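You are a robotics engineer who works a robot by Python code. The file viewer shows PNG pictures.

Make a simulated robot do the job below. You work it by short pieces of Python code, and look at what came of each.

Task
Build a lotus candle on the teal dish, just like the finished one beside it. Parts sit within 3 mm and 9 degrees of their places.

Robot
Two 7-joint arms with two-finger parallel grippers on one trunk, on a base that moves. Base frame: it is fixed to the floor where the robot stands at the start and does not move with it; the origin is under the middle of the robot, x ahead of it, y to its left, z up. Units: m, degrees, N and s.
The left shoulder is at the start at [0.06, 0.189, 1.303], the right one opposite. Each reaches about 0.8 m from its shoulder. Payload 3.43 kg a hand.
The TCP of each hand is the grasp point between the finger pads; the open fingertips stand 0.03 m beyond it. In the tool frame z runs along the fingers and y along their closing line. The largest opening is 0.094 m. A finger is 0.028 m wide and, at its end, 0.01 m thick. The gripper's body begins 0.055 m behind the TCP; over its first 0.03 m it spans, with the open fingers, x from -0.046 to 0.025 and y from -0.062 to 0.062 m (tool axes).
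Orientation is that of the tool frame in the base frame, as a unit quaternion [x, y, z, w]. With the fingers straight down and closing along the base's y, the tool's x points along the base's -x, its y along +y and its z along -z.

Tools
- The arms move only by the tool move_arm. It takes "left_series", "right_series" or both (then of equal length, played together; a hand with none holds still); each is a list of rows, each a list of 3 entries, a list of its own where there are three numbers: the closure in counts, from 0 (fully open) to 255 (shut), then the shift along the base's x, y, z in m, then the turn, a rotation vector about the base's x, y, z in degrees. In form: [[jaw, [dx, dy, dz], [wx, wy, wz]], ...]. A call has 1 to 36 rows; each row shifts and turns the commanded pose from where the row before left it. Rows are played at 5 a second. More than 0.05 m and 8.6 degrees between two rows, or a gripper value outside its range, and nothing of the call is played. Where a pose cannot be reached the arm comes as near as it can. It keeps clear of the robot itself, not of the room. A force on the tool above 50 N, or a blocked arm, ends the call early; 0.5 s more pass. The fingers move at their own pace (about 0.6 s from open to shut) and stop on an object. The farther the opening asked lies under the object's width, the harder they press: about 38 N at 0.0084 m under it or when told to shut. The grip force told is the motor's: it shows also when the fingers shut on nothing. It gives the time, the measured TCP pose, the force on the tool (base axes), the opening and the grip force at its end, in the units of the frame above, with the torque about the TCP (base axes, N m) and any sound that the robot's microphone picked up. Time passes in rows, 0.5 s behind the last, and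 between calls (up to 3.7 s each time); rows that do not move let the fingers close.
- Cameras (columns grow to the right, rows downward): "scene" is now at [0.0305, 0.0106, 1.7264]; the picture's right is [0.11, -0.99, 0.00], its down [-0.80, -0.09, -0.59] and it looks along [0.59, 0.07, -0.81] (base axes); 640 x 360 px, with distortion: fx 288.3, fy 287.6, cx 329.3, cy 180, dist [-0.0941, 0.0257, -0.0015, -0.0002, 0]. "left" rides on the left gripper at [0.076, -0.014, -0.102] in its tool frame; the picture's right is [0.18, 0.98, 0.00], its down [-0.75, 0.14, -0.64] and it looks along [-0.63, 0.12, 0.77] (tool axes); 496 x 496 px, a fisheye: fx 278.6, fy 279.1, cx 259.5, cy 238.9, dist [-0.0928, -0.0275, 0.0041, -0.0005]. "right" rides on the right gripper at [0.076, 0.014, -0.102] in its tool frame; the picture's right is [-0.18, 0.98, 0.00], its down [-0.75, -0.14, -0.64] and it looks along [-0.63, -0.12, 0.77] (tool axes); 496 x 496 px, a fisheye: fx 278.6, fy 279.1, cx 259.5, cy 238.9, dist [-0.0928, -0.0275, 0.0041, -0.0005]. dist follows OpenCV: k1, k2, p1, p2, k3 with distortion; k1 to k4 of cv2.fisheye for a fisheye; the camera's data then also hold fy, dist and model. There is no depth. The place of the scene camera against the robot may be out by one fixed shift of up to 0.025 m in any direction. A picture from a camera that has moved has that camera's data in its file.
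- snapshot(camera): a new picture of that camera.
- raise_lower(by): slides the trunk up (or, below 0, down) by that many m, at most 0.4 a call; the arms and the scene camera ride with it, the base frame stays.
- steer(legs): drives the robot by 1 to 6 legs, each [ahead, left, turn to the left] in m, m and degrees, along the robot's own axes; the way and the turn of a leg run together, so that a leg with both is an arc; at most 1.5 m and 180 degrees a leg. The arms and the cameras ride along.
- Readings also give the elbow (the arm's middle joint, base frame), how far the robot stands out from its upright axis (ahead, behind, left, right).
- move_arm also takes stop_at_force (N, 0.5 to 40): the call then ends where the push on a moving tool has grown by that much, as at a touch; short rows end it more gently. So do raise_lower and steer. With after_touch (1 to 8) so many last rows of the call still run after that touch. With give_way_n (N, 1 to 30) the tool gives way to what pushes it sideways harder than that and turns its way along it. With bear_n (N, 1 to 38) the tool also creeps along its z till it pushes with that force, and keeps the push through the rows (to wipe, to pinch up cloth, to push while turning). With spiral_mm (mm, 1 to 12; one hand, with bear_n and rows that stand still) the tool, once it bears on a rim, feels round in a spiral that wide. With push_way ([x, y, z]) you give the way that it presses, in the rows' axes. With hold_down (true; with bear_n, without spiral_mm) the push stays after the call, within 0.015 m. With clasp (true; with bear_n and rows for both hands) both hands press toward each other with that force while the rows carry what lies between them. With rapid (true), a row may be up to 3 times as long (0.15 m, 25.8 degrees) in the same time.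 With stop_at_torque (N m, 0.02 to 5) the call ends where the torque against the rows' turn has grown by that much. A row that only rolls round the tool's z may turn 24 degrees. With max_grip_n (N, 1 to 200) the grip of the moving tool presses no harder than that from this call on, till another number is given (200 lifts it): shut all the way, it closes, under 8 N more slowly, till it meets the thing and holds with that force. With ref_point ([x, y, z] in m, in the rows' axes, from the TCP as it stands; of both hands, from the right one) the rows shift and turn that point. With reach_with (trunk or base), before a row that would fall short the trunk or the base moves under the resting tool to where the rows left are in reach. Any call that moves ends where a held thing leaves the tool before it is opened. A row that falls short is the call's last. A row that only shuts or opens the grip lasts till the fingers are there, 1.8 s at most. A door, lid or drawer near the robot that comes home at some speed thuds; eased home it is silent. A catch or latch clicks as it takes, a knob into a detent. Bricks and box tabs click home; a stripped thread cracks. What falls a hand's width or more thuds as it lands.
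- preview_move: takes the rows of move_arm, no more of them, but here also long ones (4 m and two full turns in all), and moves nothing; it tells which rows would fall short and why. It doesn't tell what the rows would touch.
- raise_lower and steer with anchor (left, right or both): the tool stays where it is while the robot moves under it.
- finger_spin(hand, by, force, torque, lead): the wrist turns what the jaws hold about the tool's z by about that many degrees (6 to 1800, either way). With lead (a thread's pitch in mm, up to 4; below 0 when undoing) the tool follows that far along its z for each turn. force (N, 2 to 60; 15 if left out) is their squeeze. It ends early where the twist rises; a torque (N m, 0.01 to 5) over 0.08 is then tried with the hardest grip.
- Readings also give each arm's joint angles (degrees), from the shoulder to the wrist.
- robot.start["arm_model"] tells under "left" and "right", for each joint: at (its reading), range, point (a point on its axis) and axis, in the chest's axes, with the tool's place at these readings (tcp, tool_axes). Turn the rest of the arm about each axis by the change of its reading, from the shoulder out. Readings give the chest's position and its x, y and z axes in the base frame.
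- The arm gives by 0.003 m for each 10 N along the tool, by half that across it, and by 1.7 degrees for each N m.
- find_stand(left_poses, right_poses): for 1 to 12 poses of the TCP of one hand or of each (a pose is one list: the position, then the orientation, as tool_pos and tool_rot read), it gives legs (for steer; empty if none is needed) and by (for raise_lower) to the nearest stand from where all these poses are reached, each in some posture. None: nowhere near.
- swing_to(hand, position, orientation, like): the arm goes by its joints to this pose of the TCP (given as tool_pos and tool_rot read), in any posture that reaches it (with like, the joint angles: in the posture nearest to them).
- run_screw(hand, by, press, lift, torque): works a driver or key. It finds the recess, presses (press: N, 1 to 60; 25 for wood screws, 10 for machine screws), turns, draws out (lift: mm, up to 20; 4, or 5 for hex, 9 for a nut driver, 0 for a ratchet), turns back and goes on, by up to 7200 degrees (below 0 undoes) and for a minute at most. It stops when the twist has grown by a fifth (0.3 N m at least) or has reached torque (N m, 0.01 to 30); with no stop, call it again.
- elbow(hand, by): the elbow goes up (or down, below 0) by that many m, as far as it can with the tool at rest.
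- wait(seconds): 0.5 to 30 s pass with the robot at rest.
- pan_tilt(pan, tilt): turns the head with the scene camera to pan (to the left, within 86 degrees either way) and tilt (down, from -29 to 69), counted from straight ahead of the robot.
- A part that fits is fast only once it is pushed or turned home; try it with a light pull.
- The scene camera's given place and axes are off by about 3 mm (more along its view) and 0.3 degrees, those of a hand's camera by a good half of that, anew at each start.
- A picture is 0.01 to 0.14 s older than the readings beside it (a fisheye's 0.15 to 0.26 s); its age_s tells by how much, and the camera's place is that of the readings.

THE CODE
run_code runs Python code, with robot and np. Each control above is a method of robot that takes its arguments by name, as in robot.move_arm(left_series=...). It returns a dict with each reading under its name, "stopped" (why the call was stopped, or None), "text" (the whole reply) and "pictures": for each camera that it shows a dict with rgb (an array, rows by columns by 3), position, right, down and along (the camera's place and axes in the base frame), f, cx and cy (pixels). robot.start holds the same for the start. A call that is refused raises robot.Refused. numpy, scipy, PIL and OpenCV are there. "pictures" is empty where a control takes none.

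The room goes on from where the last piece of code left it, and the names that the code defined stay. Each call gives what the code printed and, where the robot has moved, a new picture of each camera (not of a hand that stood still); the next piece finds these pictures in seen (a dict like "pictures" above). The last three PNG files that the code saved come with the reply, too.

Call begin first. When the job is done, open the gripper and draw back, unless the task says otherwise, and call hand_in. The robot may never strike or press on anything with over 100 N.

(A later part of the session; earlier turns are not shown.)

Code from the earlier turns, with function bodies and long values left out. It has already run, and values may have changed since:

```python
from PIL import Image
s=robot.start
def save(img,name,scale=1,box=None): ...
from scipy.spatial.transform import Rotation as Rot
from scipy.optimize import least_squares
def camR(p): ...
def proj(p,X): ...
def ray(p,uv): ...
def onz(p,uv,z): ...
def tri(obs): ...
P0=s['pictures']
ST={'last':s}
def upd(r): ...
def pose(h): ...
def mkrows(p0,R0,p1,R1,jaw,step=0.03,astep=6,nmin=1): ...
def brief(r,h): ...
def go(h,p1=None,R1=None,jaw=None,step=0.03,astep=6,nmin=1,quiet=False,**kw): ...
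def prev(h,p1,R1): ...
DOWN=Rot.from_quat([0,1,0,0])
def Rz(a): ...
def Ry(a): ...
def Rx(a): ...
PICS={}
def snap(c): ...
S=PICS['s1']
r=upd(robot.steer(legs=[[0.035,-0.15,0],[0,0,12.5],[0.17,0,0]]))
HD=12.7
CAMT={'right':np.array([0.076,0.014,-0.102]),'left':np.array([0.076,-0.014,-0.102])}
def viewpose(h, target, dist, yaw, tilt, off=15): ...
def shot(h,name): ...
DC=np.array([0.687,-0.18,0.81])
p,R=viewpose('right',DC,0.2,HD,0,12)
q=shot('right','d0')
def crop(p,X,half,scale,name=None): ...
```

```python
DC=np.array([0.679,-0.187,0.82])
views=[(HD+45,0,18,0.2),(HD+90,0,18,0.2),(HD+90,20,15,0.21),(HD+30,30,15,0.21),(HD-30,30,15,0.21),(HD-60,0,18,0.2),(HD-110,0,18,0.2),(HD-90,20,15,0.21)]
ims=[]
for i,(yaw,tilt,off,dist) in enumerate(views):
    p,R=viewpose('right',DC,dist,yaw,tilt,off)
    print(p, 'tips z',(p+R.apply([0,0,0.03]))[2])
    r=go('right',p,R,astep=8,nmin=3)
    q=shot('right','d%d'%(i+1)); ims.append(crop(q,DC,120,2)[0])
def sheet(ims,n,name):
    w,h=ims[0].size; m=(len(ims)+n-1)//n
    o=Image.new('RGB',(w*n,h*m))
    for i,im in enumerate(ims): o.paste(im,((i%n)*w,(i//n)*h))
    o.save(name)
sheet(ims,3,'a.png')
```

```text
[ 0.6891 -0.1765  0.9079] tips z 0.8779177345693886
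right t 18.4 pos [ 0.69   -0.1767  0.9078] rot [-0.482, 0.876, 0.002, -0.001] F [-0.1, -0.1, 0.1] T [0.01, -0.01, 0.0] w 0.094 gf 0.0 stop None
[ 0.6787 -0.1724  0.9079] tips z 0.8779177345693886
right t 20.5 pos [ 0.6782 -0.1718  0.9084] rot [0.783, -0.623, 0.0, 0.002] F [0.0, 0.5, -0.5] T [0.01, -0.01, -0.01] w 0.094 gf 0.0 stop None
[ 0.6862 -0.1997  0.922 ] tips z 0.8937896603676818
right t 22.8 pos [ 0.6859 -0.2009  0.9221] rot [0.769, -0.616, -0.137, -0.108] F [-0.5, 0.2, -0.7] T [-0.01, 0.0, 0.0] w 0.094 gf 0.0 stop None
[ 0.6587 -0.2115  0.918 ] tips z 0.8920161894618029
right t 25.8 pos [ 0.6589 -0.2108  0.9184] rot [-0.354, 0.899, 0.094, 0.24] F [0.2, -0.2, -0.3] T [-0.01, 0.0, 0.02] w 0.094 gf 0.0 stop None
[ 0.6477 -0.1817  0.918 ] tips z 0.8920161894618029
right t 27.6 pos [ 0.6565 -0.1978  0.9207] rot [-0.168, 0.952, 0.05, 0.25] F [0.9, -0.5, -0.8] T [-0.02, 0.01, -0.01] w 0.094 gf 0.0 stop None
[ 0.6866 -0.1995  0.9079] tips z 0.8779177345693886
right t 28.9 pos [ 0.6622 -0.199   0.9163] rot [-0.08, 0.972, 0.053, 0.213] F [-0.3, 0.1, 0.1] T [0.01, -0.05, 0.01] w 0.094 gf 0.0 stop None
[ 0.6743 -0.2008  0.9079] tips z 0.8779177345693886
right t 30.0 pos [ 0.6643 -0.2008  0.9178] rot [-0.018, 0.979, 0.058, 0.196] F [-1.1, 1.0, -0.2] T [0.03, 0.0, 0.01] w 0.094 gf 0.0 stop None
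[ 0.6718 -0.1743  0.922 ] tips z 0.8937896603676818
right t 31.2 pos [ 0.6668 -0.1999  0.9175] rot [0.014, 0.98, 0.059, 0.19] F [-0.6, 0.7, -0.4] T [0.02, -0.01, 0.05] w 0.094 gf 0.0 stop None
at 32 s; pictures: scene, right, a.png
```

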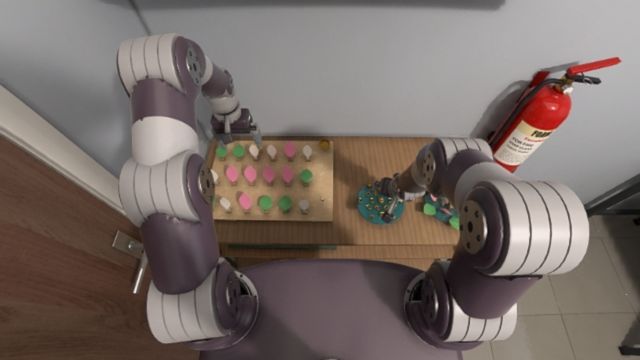

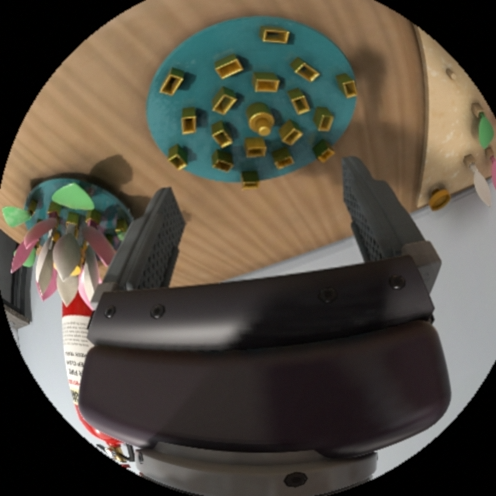

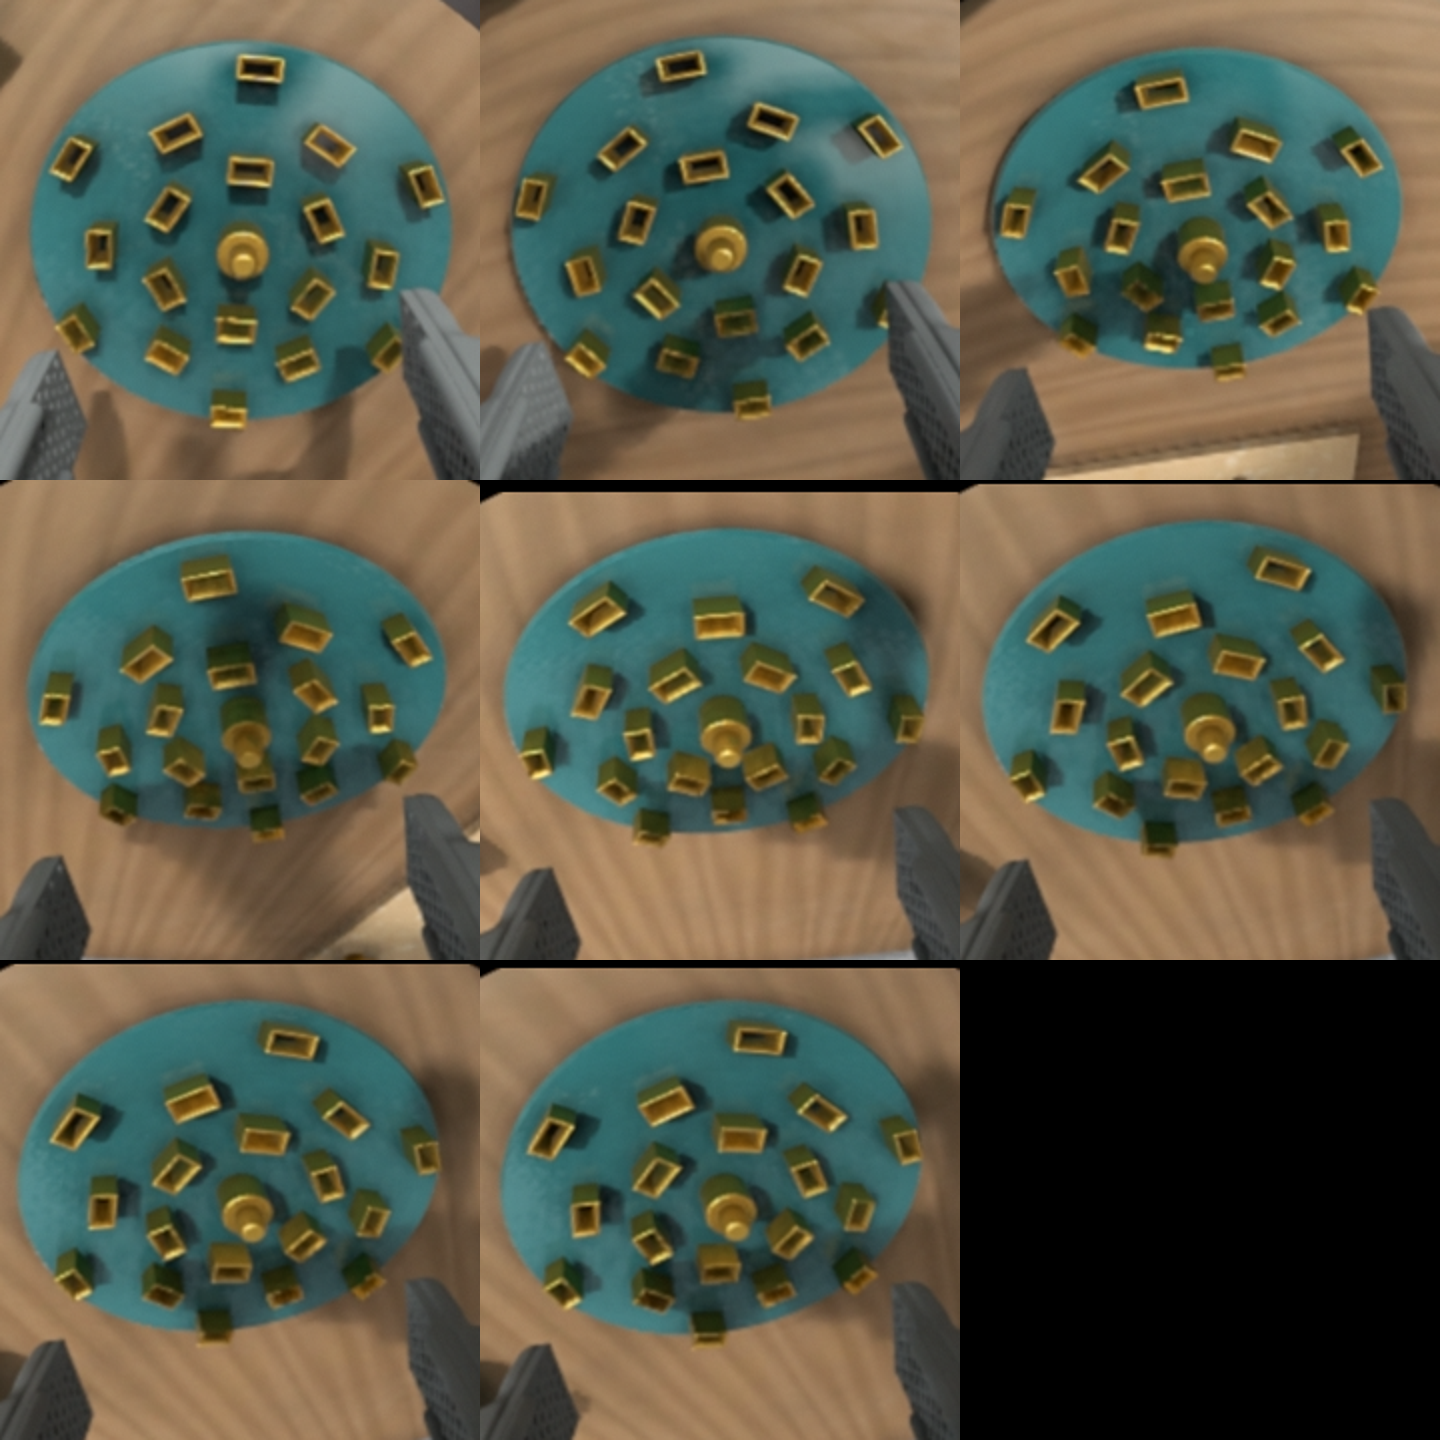

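```python
print(r['text']); print([k for k in r.keys()])
for k in ['d%d'%i for i in range(9)]:
    q=PICS[k]; print(k,q['position'],q['tR'].inv().apply(q['position']-q['tp']), (q['tR'].inv()*Rot.from_matrix(camR(q))).as_rotvec(degrees=True))
```

```text
clock: 31.2
left_tool_pos: [0.6551, 0.2566, 1.0712]
left_tool_rot: [-0.11, 0.994, 0.0, -0.001]
left_contact_force: [0.0, -0.4, 0.1]
left_wrist_torque: [-0.04, 0.03, 0.0]
left_grip_width: 0.0937
left_grip_force: 0.0
left_joint angles: [9.0, 50.0, 4.0, 87.8, 0.0, 38.2, -9.0]
left_elbow: [0.4729, 0.1863, 1.4699]
right_tool_pos: [0.6668, -0.1999, 0.9175]
right_tool_rot: [0.014, 0.98, 0.059, 0.19]
right_contact_force: [-0.6, 0.7, -0.4]
right_wrist_torque: [0.02, -0.01, 0.05]
right_grip_width: 0.094
right_grip_force: 0.0
right_joint angles: [0.8, 18.4, 95.3, 50.0, 165.1, 7.1, -151.4]
right_elbow: [0.4779, -0.2434, 1.3606]
right hand out of reach, approached as far as the arm can: row 1 (row 1: joint 3, 5 at its end (1 is at the shoulder); short by 0.003 m and 4.0 degrees)
right joints allow a turn about the tool's z of: [320.0, -30.0]
trunk travel left (down, up): [-0.875, 0.115]
robot x, y, heading: [0.2046, -0.1127, 12.7]
stands out: [0.569, 0.25, 0.324, 0.255]
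chest position: [0.2066, -0.1124, 1.3001]
chest axes: [[0.976, 0.2176, -0.0022], [-0.2176, 0.976, -0.0002], [0.0021, 0.0007, 1.0]]
head pan, tilt: [0.0, 59.9]
['stopped', 'text', 'clock', 'left_tool_pos', 'left_tool_rot', 'left_contact_force', 'left_wrist_torque', 'left_grip_width', 'left_grip_force', 'left_joint angles', 'left_elbow', 'right_tool_pos', 'right_tool_rot', 'right_contact_force', 'right_wrist_torque', 'right_grip_width', 'right_grip_force', 'right_joint angles', 'right_elbow', 'right hand out of reach, approached as far as the arm can', "right joints allow a turn about the tool's z of", 'trunk travel left (down, up)', 'robot x, y, heading', 'stands out', 'chest position', 'chest axes', 'head pan, tilt', 'pictures']
d0 [ 0.6436 -0.1825  1.0096] [ 0.0759  0.0125 -0.1051] [-28.983  -34.7314  96.071 ]
d1 [ 0.6394 -0.234   1.0119] [ 0.0752  0.0123 -0.104 ] [-29.082  -34.7837  96.0124]
d2 [ 0.6822 -0.2516  1.0119] [ 0.0787  0.0139 -0.1034] [-29.208  -34.8317  95.9814]
d3 [ 0.695  -0.3092  0.9925] [ 0.0772  0.0149 -0.103 ] [-28.9199 -34.8437  96.1141]
d4 [ 0.5639 -0.2813  0.97  ] [ 0.0761  0.0131 -0.1033] [-29.0735 -34.9631  96.0366]
d5 [ 0.5426 -0.2261  0.973 ] [ 0.0758  0.0132 -0.1029] [-28.9846 -34.8449  96.0302]
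d6 [ 0.5505 -0.2104  0.9795] [ 0.0764  0.0137 -0.102 ] [-28.8161 -34.8829  95.8593]
d7 [ 0.5543 -0.2023  0.9843] [ 0.0758  0.0119 -0.1034] [-29.0253 -34.9334  95.9748]
d8 [ 0.5587 -0.1957  0.9863] [ 0.0749  0.0117 -0.1036] [-29.0201 -34.8507  96.03  ]
at 32 s; pictures: none, as the robot has not moved
```

```python
AM=s['arm_model']
def fk_chest(h,q):
    m=AM[h]; R=np.eye(3); t=np.zeros(3); pts=[]
    for i in range(7):
        a=np.array(m['axis'][i]); a=a/np.linalg.norm(a); c=np.array(m['point'][i])
        pts.append(R@c+t)
        Ri=Rot.from_rotvec(a*np.radians(q[i]-m['at'][i])).as_matrix()
        t=t+R@(c-Ri@c); R=R@Ri
    T=np.array(m['tool_axes']).T
    return R@np.array(m['tcp'])+t, Rot.from_matrix(R@T), np.array(pts)
def chest():
    r=ST['last']; return np.array(r['chest position']),Rot.from_matrix(np.array(r['chest axes']).T)
def fk(h,q,ch=None):
    cp,cR=ch or chest(); p,R,pts=fk_chest(h,q); return cp+cR.apply(p),cR*R,cp+cR.apply(pts)
def ik(h,p,R,q0,ch=None,w=2e-4,marg=3):
    rg=np.array(AM[h]['range']); lo=rg[:,0]+marg; hi=rg[:,1]-marg
    q0=np.clip(np.array(q0,float),lo+0.01,hi-0.01)
    def f(q):
        a,B,_=fk(h,q,ch); return np.r_[(a-p)*10,(B*R.inv()).as_rotvec()*2,(q-q0)*w]
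    o=least_squares(f,q0,bounds=(lo,hi)); e=f(o.x)
    return o.x,np.linalg.norm(e[:3])/10,np.degrees(np.linalg.norm(e[3:6])/2)
q=ST['last']['right_joint angles']; a,B,_=fk('right',q); print(a,B.as_quat(),pose('right')[0])
p0,R0=pose('right')
r=go('right',p0+[0,0,0.12]); print(r['right_joint angles'])
qq,e1,e2=ik('right',np.array([0.62,-0.2,1.03]),Rz(HD)*DOWN,[0,40,20,90,0,30,0]); print(qq,e1,e2)
r=upd(robot.swing_to(hand='right',position=[0.62,-0.2,1.03],orientation=list((Rz(HD)*DOWN).as_quat()),like=list(qq))); print(r['text'])
```

```text
[ 0.6669 -0.2024  0.9176] [0.0143 0.9793 0.0598 0.1929] [ 0.6671 -0.1998  0.9177]
right t 33.2 pos [ 0.6678 -0.2007  1.0363] rot [0.015, 0.979, 0.059, 0.192] F [0.2, 0.1, 0.0] T [-0.03, 0.02, -0.02] w 0.094 gf 0.0 stop None
[0.8, 1.2, 73.6, 85.0, 150.1, 3.6, -136.4]
[ -2.4378  29.5306  29.4407 107.9454  -0.069   13.072    2.3717] 3.22035132280273e-06 0.001561169784667561
clock: 36.2
left_tool_pos: [0.6549, 0.2565, 1.0713]
left_tool_rot: [-0.11, 0.994, 0.0, -0.001]
left_contact_force: [0.4, -0.3, 1.1]
left_wrist_torque: [-0.01, -0.04, -0.02]
left_grip_width: 0.0937
left_grip_force: 0.0
left_joint angles: [9.0, 47.3, 11.5, 83.0, 0.0, 38.1, -9.0]
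left_elbow: [0.4713, 0.1842, 1.4702]
right_tool_pos: [0.6204, -0.2004, 1.0303]
right_tool_rot: [-0.111, 0.994, 0.001, 0.0]
right_contact_force: [-0.1, 0.4, -0.2]
right_wrist_torque: [0.0, -0.02, 0.03]
right_grip_width: 0.094
right_grip_force: 0.2
right_joint angles: [-2.2, 28.8, 33.0, 105.6, 0.5, 12.5, 1.7]
right_elbow: [0.5285, -0.227, 1.4926]
trunk travel left (down, up): [-0.874, 0.116]
robot x, y, heading: [0.2046, -0.1127, 12.7]
stands out: [0.569, 0.25, 0.323, 0.257]
chest position: [0.2045, -0.1115, 1.3086]
chest axes: [[0.976, 0.2176, -0.002], [-0.2176, 0.976, -0.0002], [0.0019, 0.0006, 1.0]]
head pan, tilt: [0.0, 59.9]
at 36 s; pictures: scene, right
```

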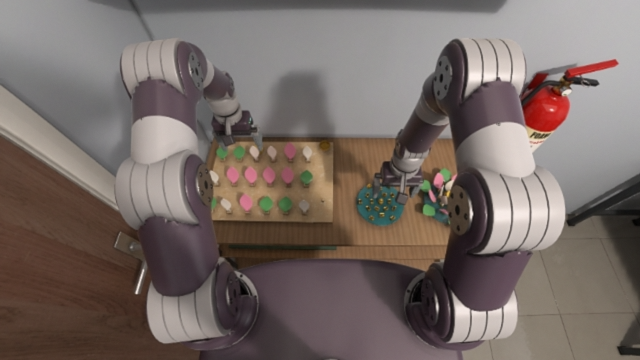

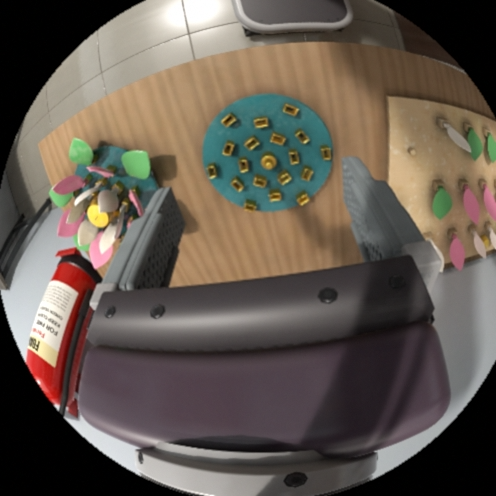

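```python
LC=np.array([0.733,-0.419,0.85])
def short(r,h):
    k=[x for x in r.keys() if 'out of reach' in x]
    return (k[0]+': '+str(r[k[0]])) if k else None
_brief=brief
def brief(r,h):
    _brief(r,h)
    if short(r,h): print('   SHORT',short(r,h))
ims=[]
for i,(yaw,tilt,off,dist) in enumerate([(HD,0,8,0.22),(HD-20,25,15,0.23),(HD-25,50,18,0.25)]):
    p,R=viewpose('right',LC,dist,yaw,tilt,off)
    print(p, 'tips',(p+R.apply([0,0,0.03])))
    if i==0: go('right',[p[0],p[1],1.03],R)
    r=go('right',p,R,astep=8,nmin=3); print(r['right_joint angles'])
    q=shot('right','L%d'%i); crop(q,LC,140,5,'abc'[i]+'.png')
```

```text
[ 0.7791 -0.4173  0.9658] tips [ 0.7791 -0.4173  0.9358]
right t 38.6 pos [ 0.779  -0.418   1.0301] rot [-0.111, 0.994, 0.002, -0.001] F [-0.9, 0.1, -0.2] T [0.01, -0.01, 0.02] w 0.094 gf 0.1 stop None
right t 39.7 pos [ 0.7796 -0.4151  0.9652] rot [-0.11, 0.994, -0.003, -0.001] F [-0.9, -0.4, -0.3] T [0.01, 0.03, -0.01] w 0.094 gf 0.0 stop None
[28.0, 63.8, 17.1, 63.0, -0.5, 36.1, -27.7]
a.png (121, -51, 401, 228)
[ 0.6972 -0.4177  0.9657] tips [ 0.7098 -0.4193  0.9385]
right t 42.2 pos [ 0.6955 -0.4191  0.966 ] rot [0.061, 0.974, -0.015, 0.218] F [-0.2, -0.3, 0.6] T [-0.02, 0.0, 0.01] w 0.094 gf 0.1 stop None
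[34.7, 13.3, 96.5, 42.9, 66.9, 6.7, -80.3]
b.png (123, -21, 403, 258)
[ 0.6309 -0.3969  0.9362] tips [ 0.6534 -0.4018  0.9169]
right t 45.1 pos [ 0.6652 -0.4103  0.9529] rot [0.082, 0.944, -0.02, 0.319] F [0.3, -0.3, -0.6] T [0.01, -0.02, -0.02] w 0.094 gf 0.0 stop None
   SHORT right hand out of reach, approached as far as the arm can: row 3 (row 3: joint 3, 7 at its end (1 is at the shoulder); short by 0.02 m and 7.0 degrees)
[36.9, 16.8, 96.2, 56.6, 158.7, 27.4, -172.3]
c.png (119, -9, 399, 270)
at 46 s; pictures: scene, right, a.png, b.png, c.png
```

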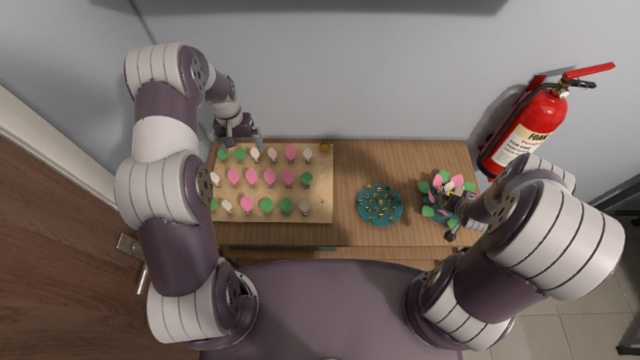

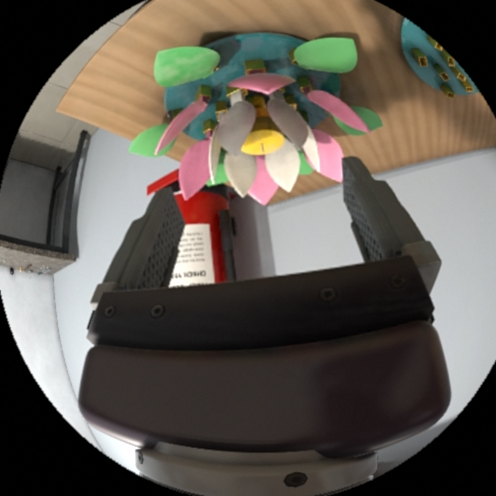

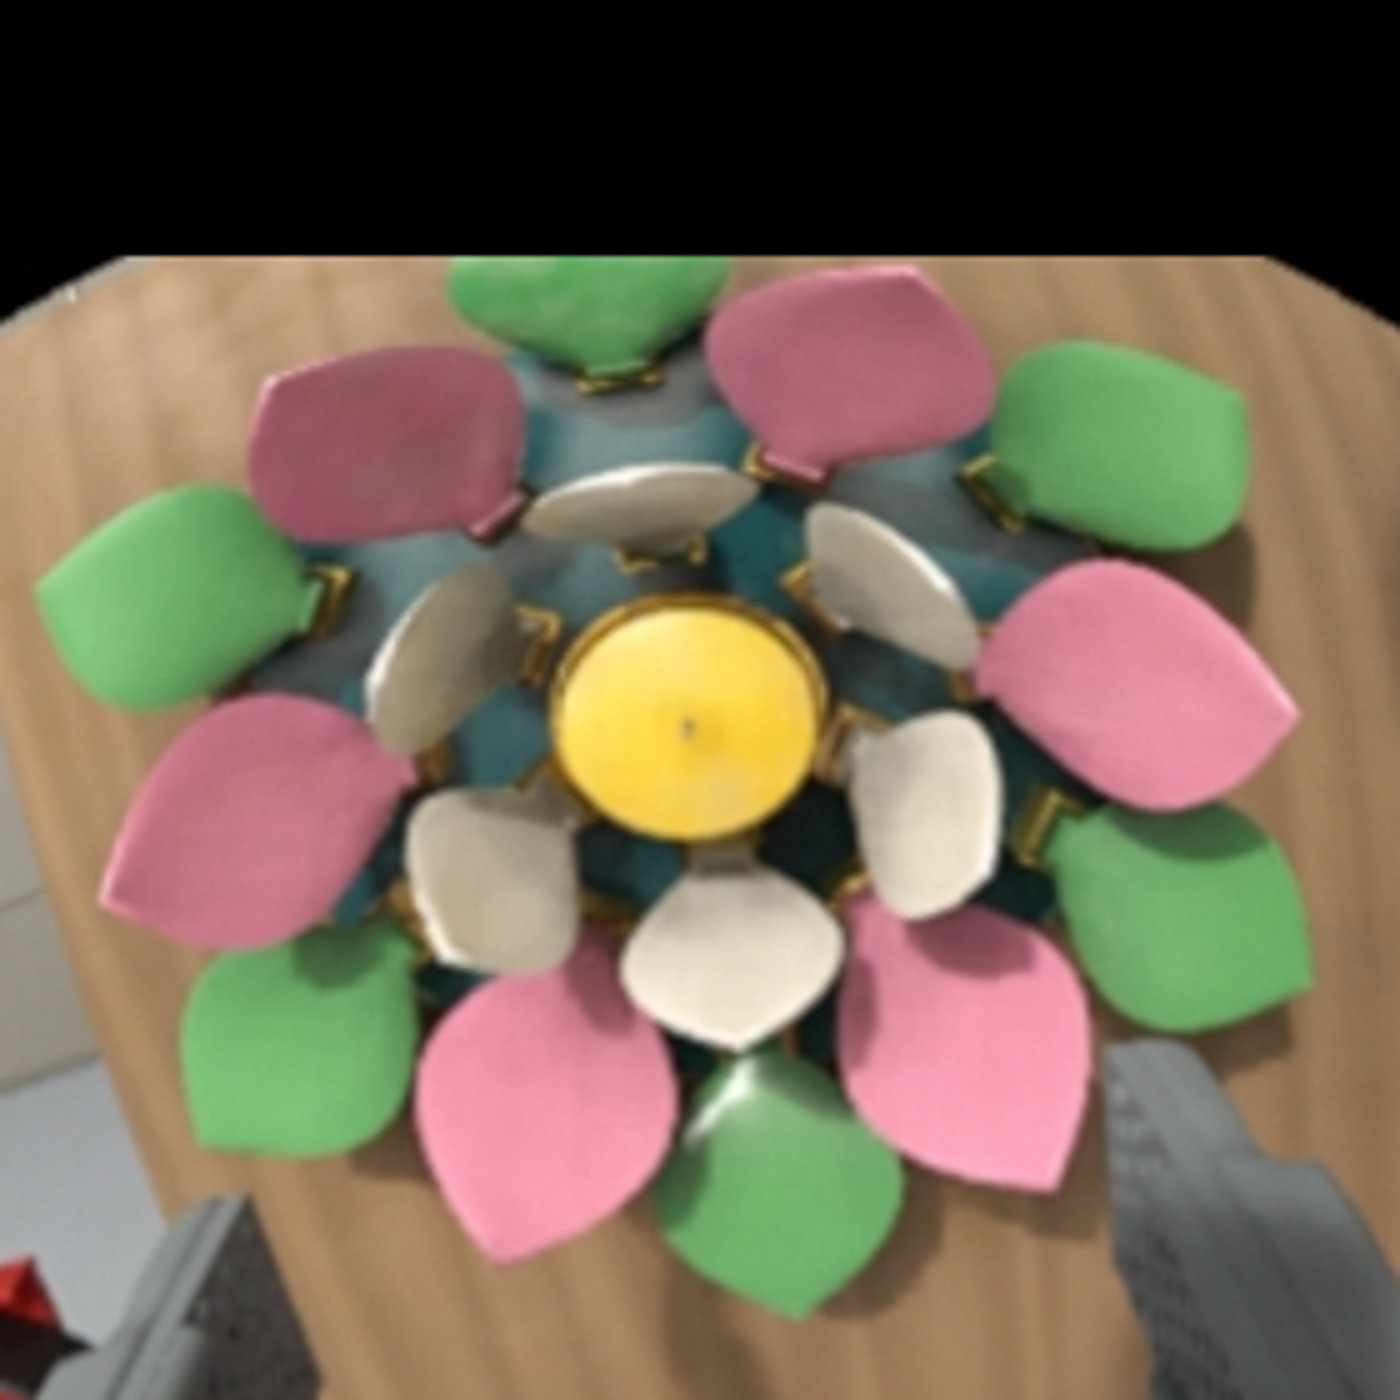

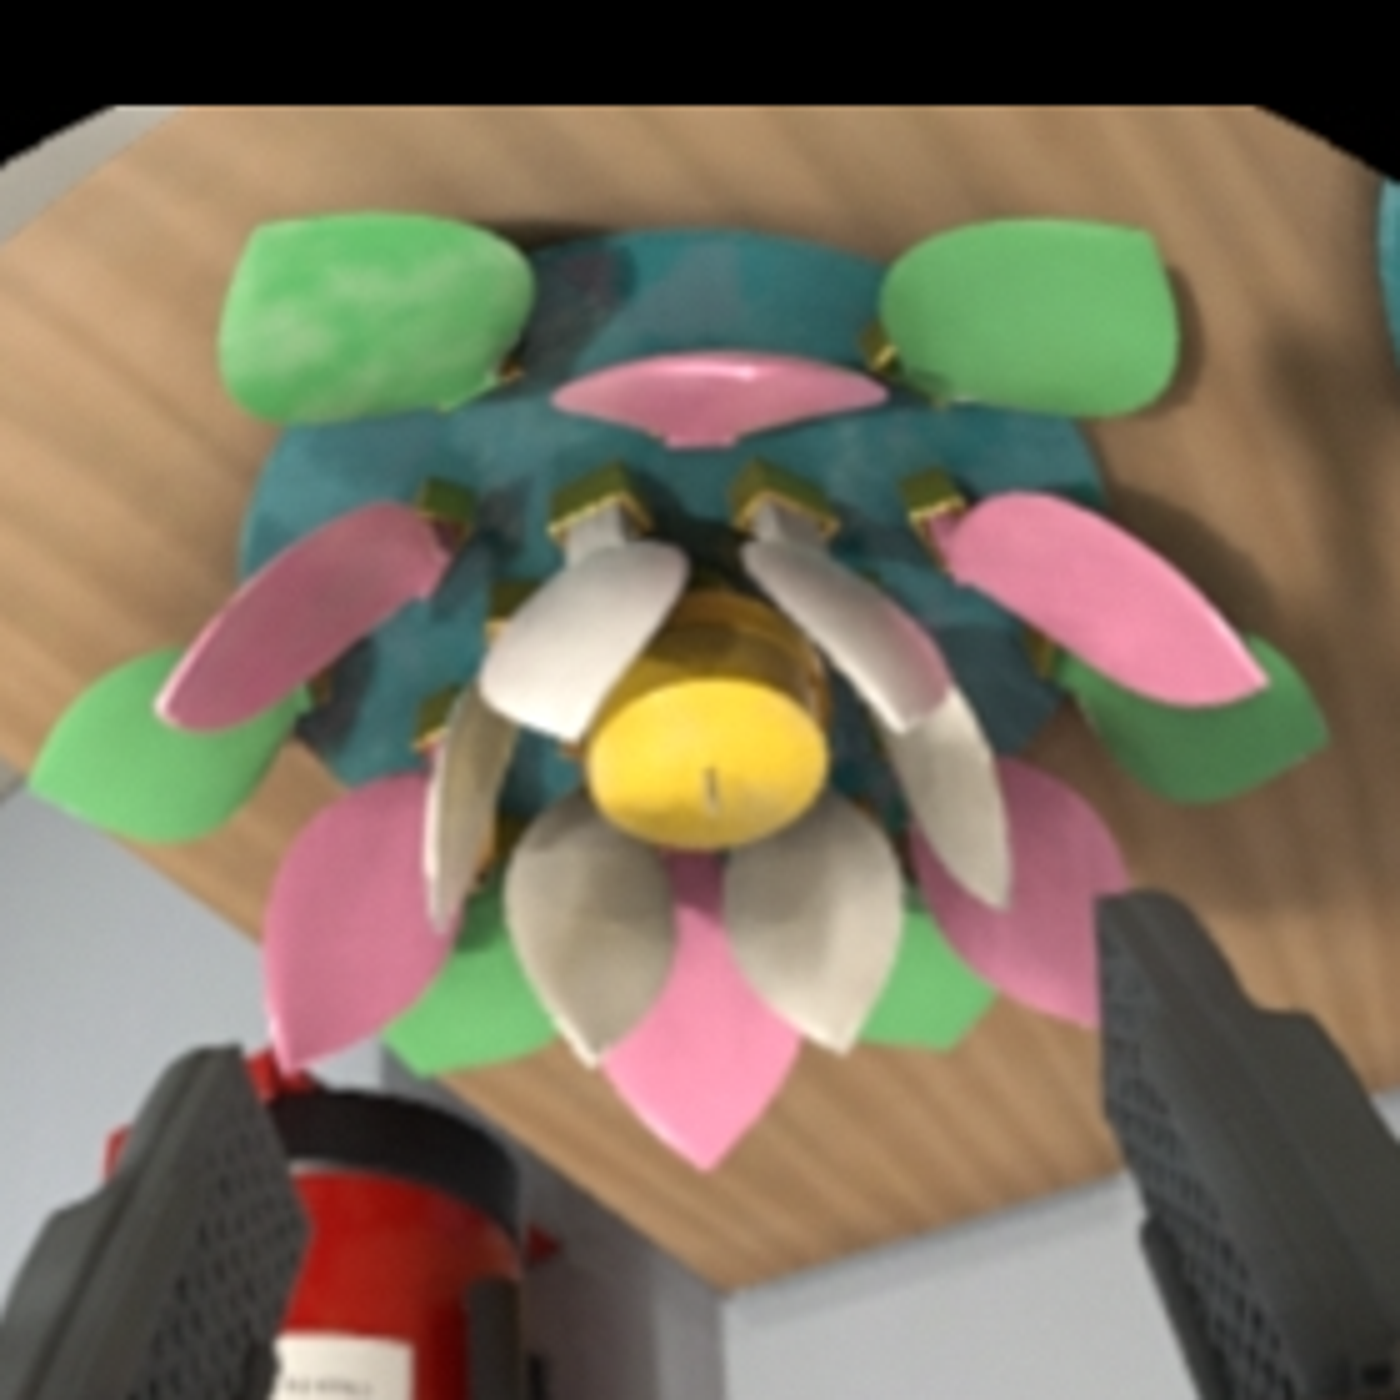

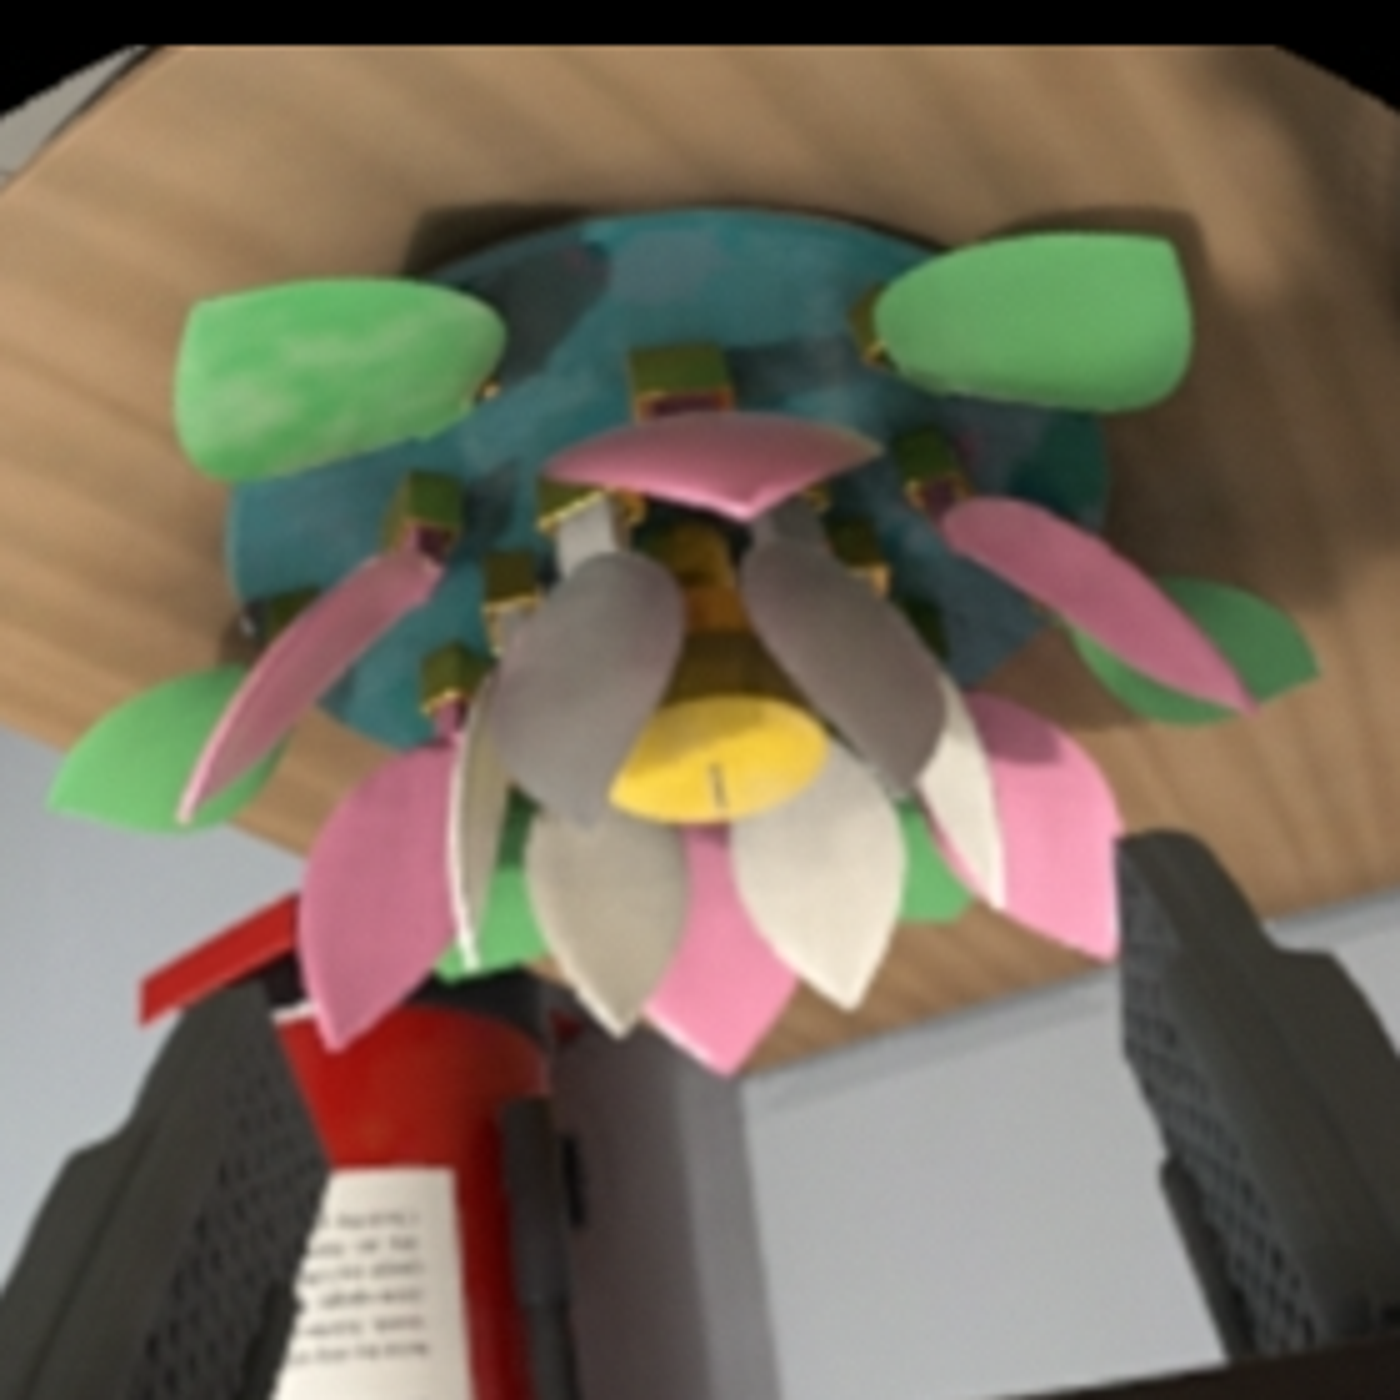

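```python
p0,R0=pose('right')
r=go('right',p0+[-0.02,0.02,0.09])
def swing(h,p,R,q0):
    qq,e1,e2=ik(h,np.array(p,float),R,q0); print('ik',qq,e1,e2)
    r=upd(robot.swing_to(hand=h,position=[float(x) for x in p],orientation=[float(x) for x in R.as_quat()],like=[float(x) for x in qq])); brief(r,h); print(r[h+'_joint angles']); return r
swing('right',[0.66,-0.2,1.05],Rz(HD)*DOWN,[0,40,20,90,0,30,0])
r=upd(robot.raise_lower(by=-0.15,anchor='both')); print(r['text'])
```

```text
right t 47.0 pos [ 0.6465 -0.3898  1.0409] rot [0.082, 0.944, -0.02, 0.319] F [-0.2, -0.3, 1.2] T [-0.01, -0.01, -0.02] w 0.094 gf 0.1 stop None
ik [-0.8444 35.1082 26.098  99.8768 -0.1311 18.9225  0.8352] 1.9566077506454183e-06 0.0009459493443217138
right t 50.1 pos [ 0.6594 -0.1996  1.0497] rot [-0.111, 0.994, 0.001, 0.001] F [0.1, -0.1, -0.4] T [0.01, 0.01, 0.02] w 0.094 gf 0.0 stop None
[-0.7, 32.8, 28.3, 99.5, 0.2, 19.2, 0.5]
clock: 53.9
left_tool_pos: [0.6532, 0.256, 1.0718]
left_tool_rot: [-0.11, 0.994, 0.0, -0.001]
left_contact_force: [0.2, -1.0, -0.1]
left_wrist_torque: [-0.02, 0.01, 0.04]
left_grip_width: 0.0937
left_grip_force: 0.0
left_joint angles: [9.0, 31.0, 16.1, 77.3, 0.0, 55.6, -9.0]
left_elbow: [0.4219, 0.1647, 1.3996]
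right_tool_pos: [0.6588, -0.199, 1.0507]
right_tool_rot: [-0.111, 0.994, 0.002, 0.001]
right_contact_force: [-0.6, 0.3, 0.2]
right_wrist_torque: [-0.04, -0.01, 0.01]
right_grip_width: 0.094
right_grip_force: 0.0
right_joint angles: [-0.7, 12.3, 27.2, 99.7, 0.1, 40.6, 0.5]
right_elbow: [0.462, -0.2469, 1.4382]
trunk travel left (down, up): [-0.745, 0.245]
robot x, y, heading: [0.2046, -0.1127, 12.7]
stands out: [0.567, 0.25, 0.324, 0.255]
chest position: [0.2054, -0.1118, 1.1826]
chest axes: [[0.976, 0.2176, -0.0017], [-0.2176, 0.976, -0.0002], [0.0016, 0.0006, 1.0]]
head pan, tilt: [0.0, 59.9]
at 54 s; pictures: scene, right
```

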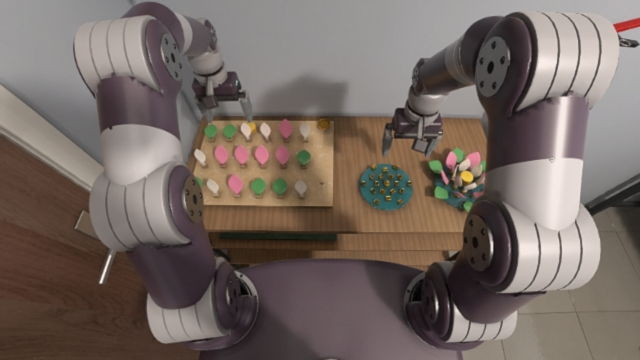

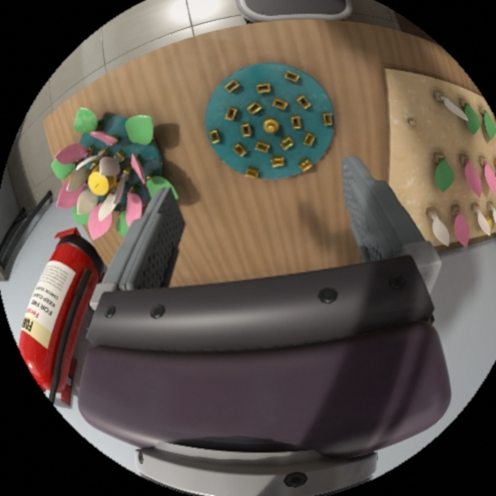

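```python
PICS['s3']=seen['scene']
RH=Rz(HD)
def W(u,v,z): return RH.apply([u,v,z])
def UV(X): return RH.inv().apply(X)
print(UV(onz(PICS['s3'],[(301,195),(303,164),(305,138),(323,124),(321,184),(254,127),(211,138),(200,195)],0.825)))
ims=[]
for i,(tg,yaw,tilt,off,dist) in enumerate([(W(0.63,-0.09,0.835),HD+90,25,15,0.2),(W(0.73,-0.08,0.835),HD+90,40,15,0.21),(W(0.83,-0.09,0.835),HD+70,35,15,0.22)]):
    p,R=viewpose('right',tg,dist,yaw,tilt,off)
    print(UV(p), 'tips',UV(p+R.apply([0,0,0.03])))
    print(ik('right',p,R,[0,40,20,90,-50,30,-40]))
```

```text
[[ 0.589  -0.07    0.825 ]
 [ 0.7005 -0.0711  0.825 ]
 [ 0.8059 -0.0731  0.825 ]
 [ 0.8678 -0.1335  0.825 ]
 [ 0.6269 -0.1297  0.825 ]
 [ 0.8559  0.1078  0.825 ]
 [ 0.8087  0.2517  0.825 ]
 [ 0.5883  0.2405  0.825 ]]
[ 0.6347 -0.1064  0.9277] tips [ 0.6347 -0.0938  0.9005]
(array([ -20.6959,   31.0192,   48.4399,   65.1926,   44.4081,   34.4081, -106.4642]), np.float64(1.2836421280111199e-05), np.float64(0.011799585038466079))
[ 0.7342 -0.1281  0.926 ] tips [ 0.7342 -0.1088  0.9031]
(array([  -9.6361,   56.9281,   26.739 ,   52.1036,   54.1057,   51.4723, -118.4   ]), np.float64(8.31650906056334e-06), np.float64(0.008805590553249485))
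[ 0.8173 -0.136   0.9363] tips [ 0.8231 -0.1198  0.9117]
(array([-10.2649,  69.0797,  12.1572,  43.4432,  44.1853,  45.347 , -89.0247]), np.float64(5.778988163006275e-06), np.float64(0.00738631901801561))
at 54 s; pictures: none, as the robot has not moved
```

```python
def inframe(p,X): 
    return proj(p,X)[0]
for i,(tg,yaw,tilt,off,dist) in enumerate([(W(0.60,-0.09,0.835),HD+90,25,15,0.21),(W(0.72,-0.08,0.835),HD+90,40,15,0.225),(W(0.83,-0.09,0.835),HD+70,35,15,0.225)]):
    p,R=viewpose('right',tg,dist,yaw,tilt,off)
    if i==0: r=go('right',p+[0,0,0.06],R,astep=8,nmin=3)
    r=go('right',p,R,astep=8,nmin=3); print(r['right_joint angles'])
    q=shot('right','B%d'%i); crop(q,tg,130,5,'abc'[i]+'.png')
```

```text
right t 57.3 pos [0.6157 0.022  0.9949] rot [0.761, -0.612, -0.167, -0.134] F [0.3, -0.1, 1.3] T [0.01, -0.01, 0.0] w 0.094 gf 0.0 stop None
right t 58.4 pos [0.6154 0.0224 0.9348] rot [0.764, -0.609, -0.166, -0.136] F [0.5, 0.3, -0.6] T [0.0, -0.01, -0.01] w 0.094 gf 0.1 stop None
[-21.4, 24.8, 49.1, 75.7, 50.1, 30.5, -112.9]
a.png (130, -8, 390, 251)
right t 60.4 pos [0.7348 0.0227 0.9364] rot [0.733, -0.588, -0.268, -0.213] F [-0.2, 0.2, 0.5] T [0.03, 0.03, 0.0] w 0.094 gf 0.1 stop None
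[-8.5, 48.8, 37.3, 49.8, 53.8, 52.3, -119.1]
b.png (129, -11, 389, 248)
right t 62.3 pos [0.8269 0.043  0.9373] rot [-0.631, 0.714, 0.202, 0.227] F [-0.2, 0.5, -0.1] T [-0.01, 0.01, -0.01] w 0.094 gf 0.0 stop None
[-9.7, 64.7, 21.2, 37.8, 44.2, 46.7, -89.2]
c.png (130, -8, 390, 251)
at 63 s; pictures: scene, right, a.png, b.png, c.png
```

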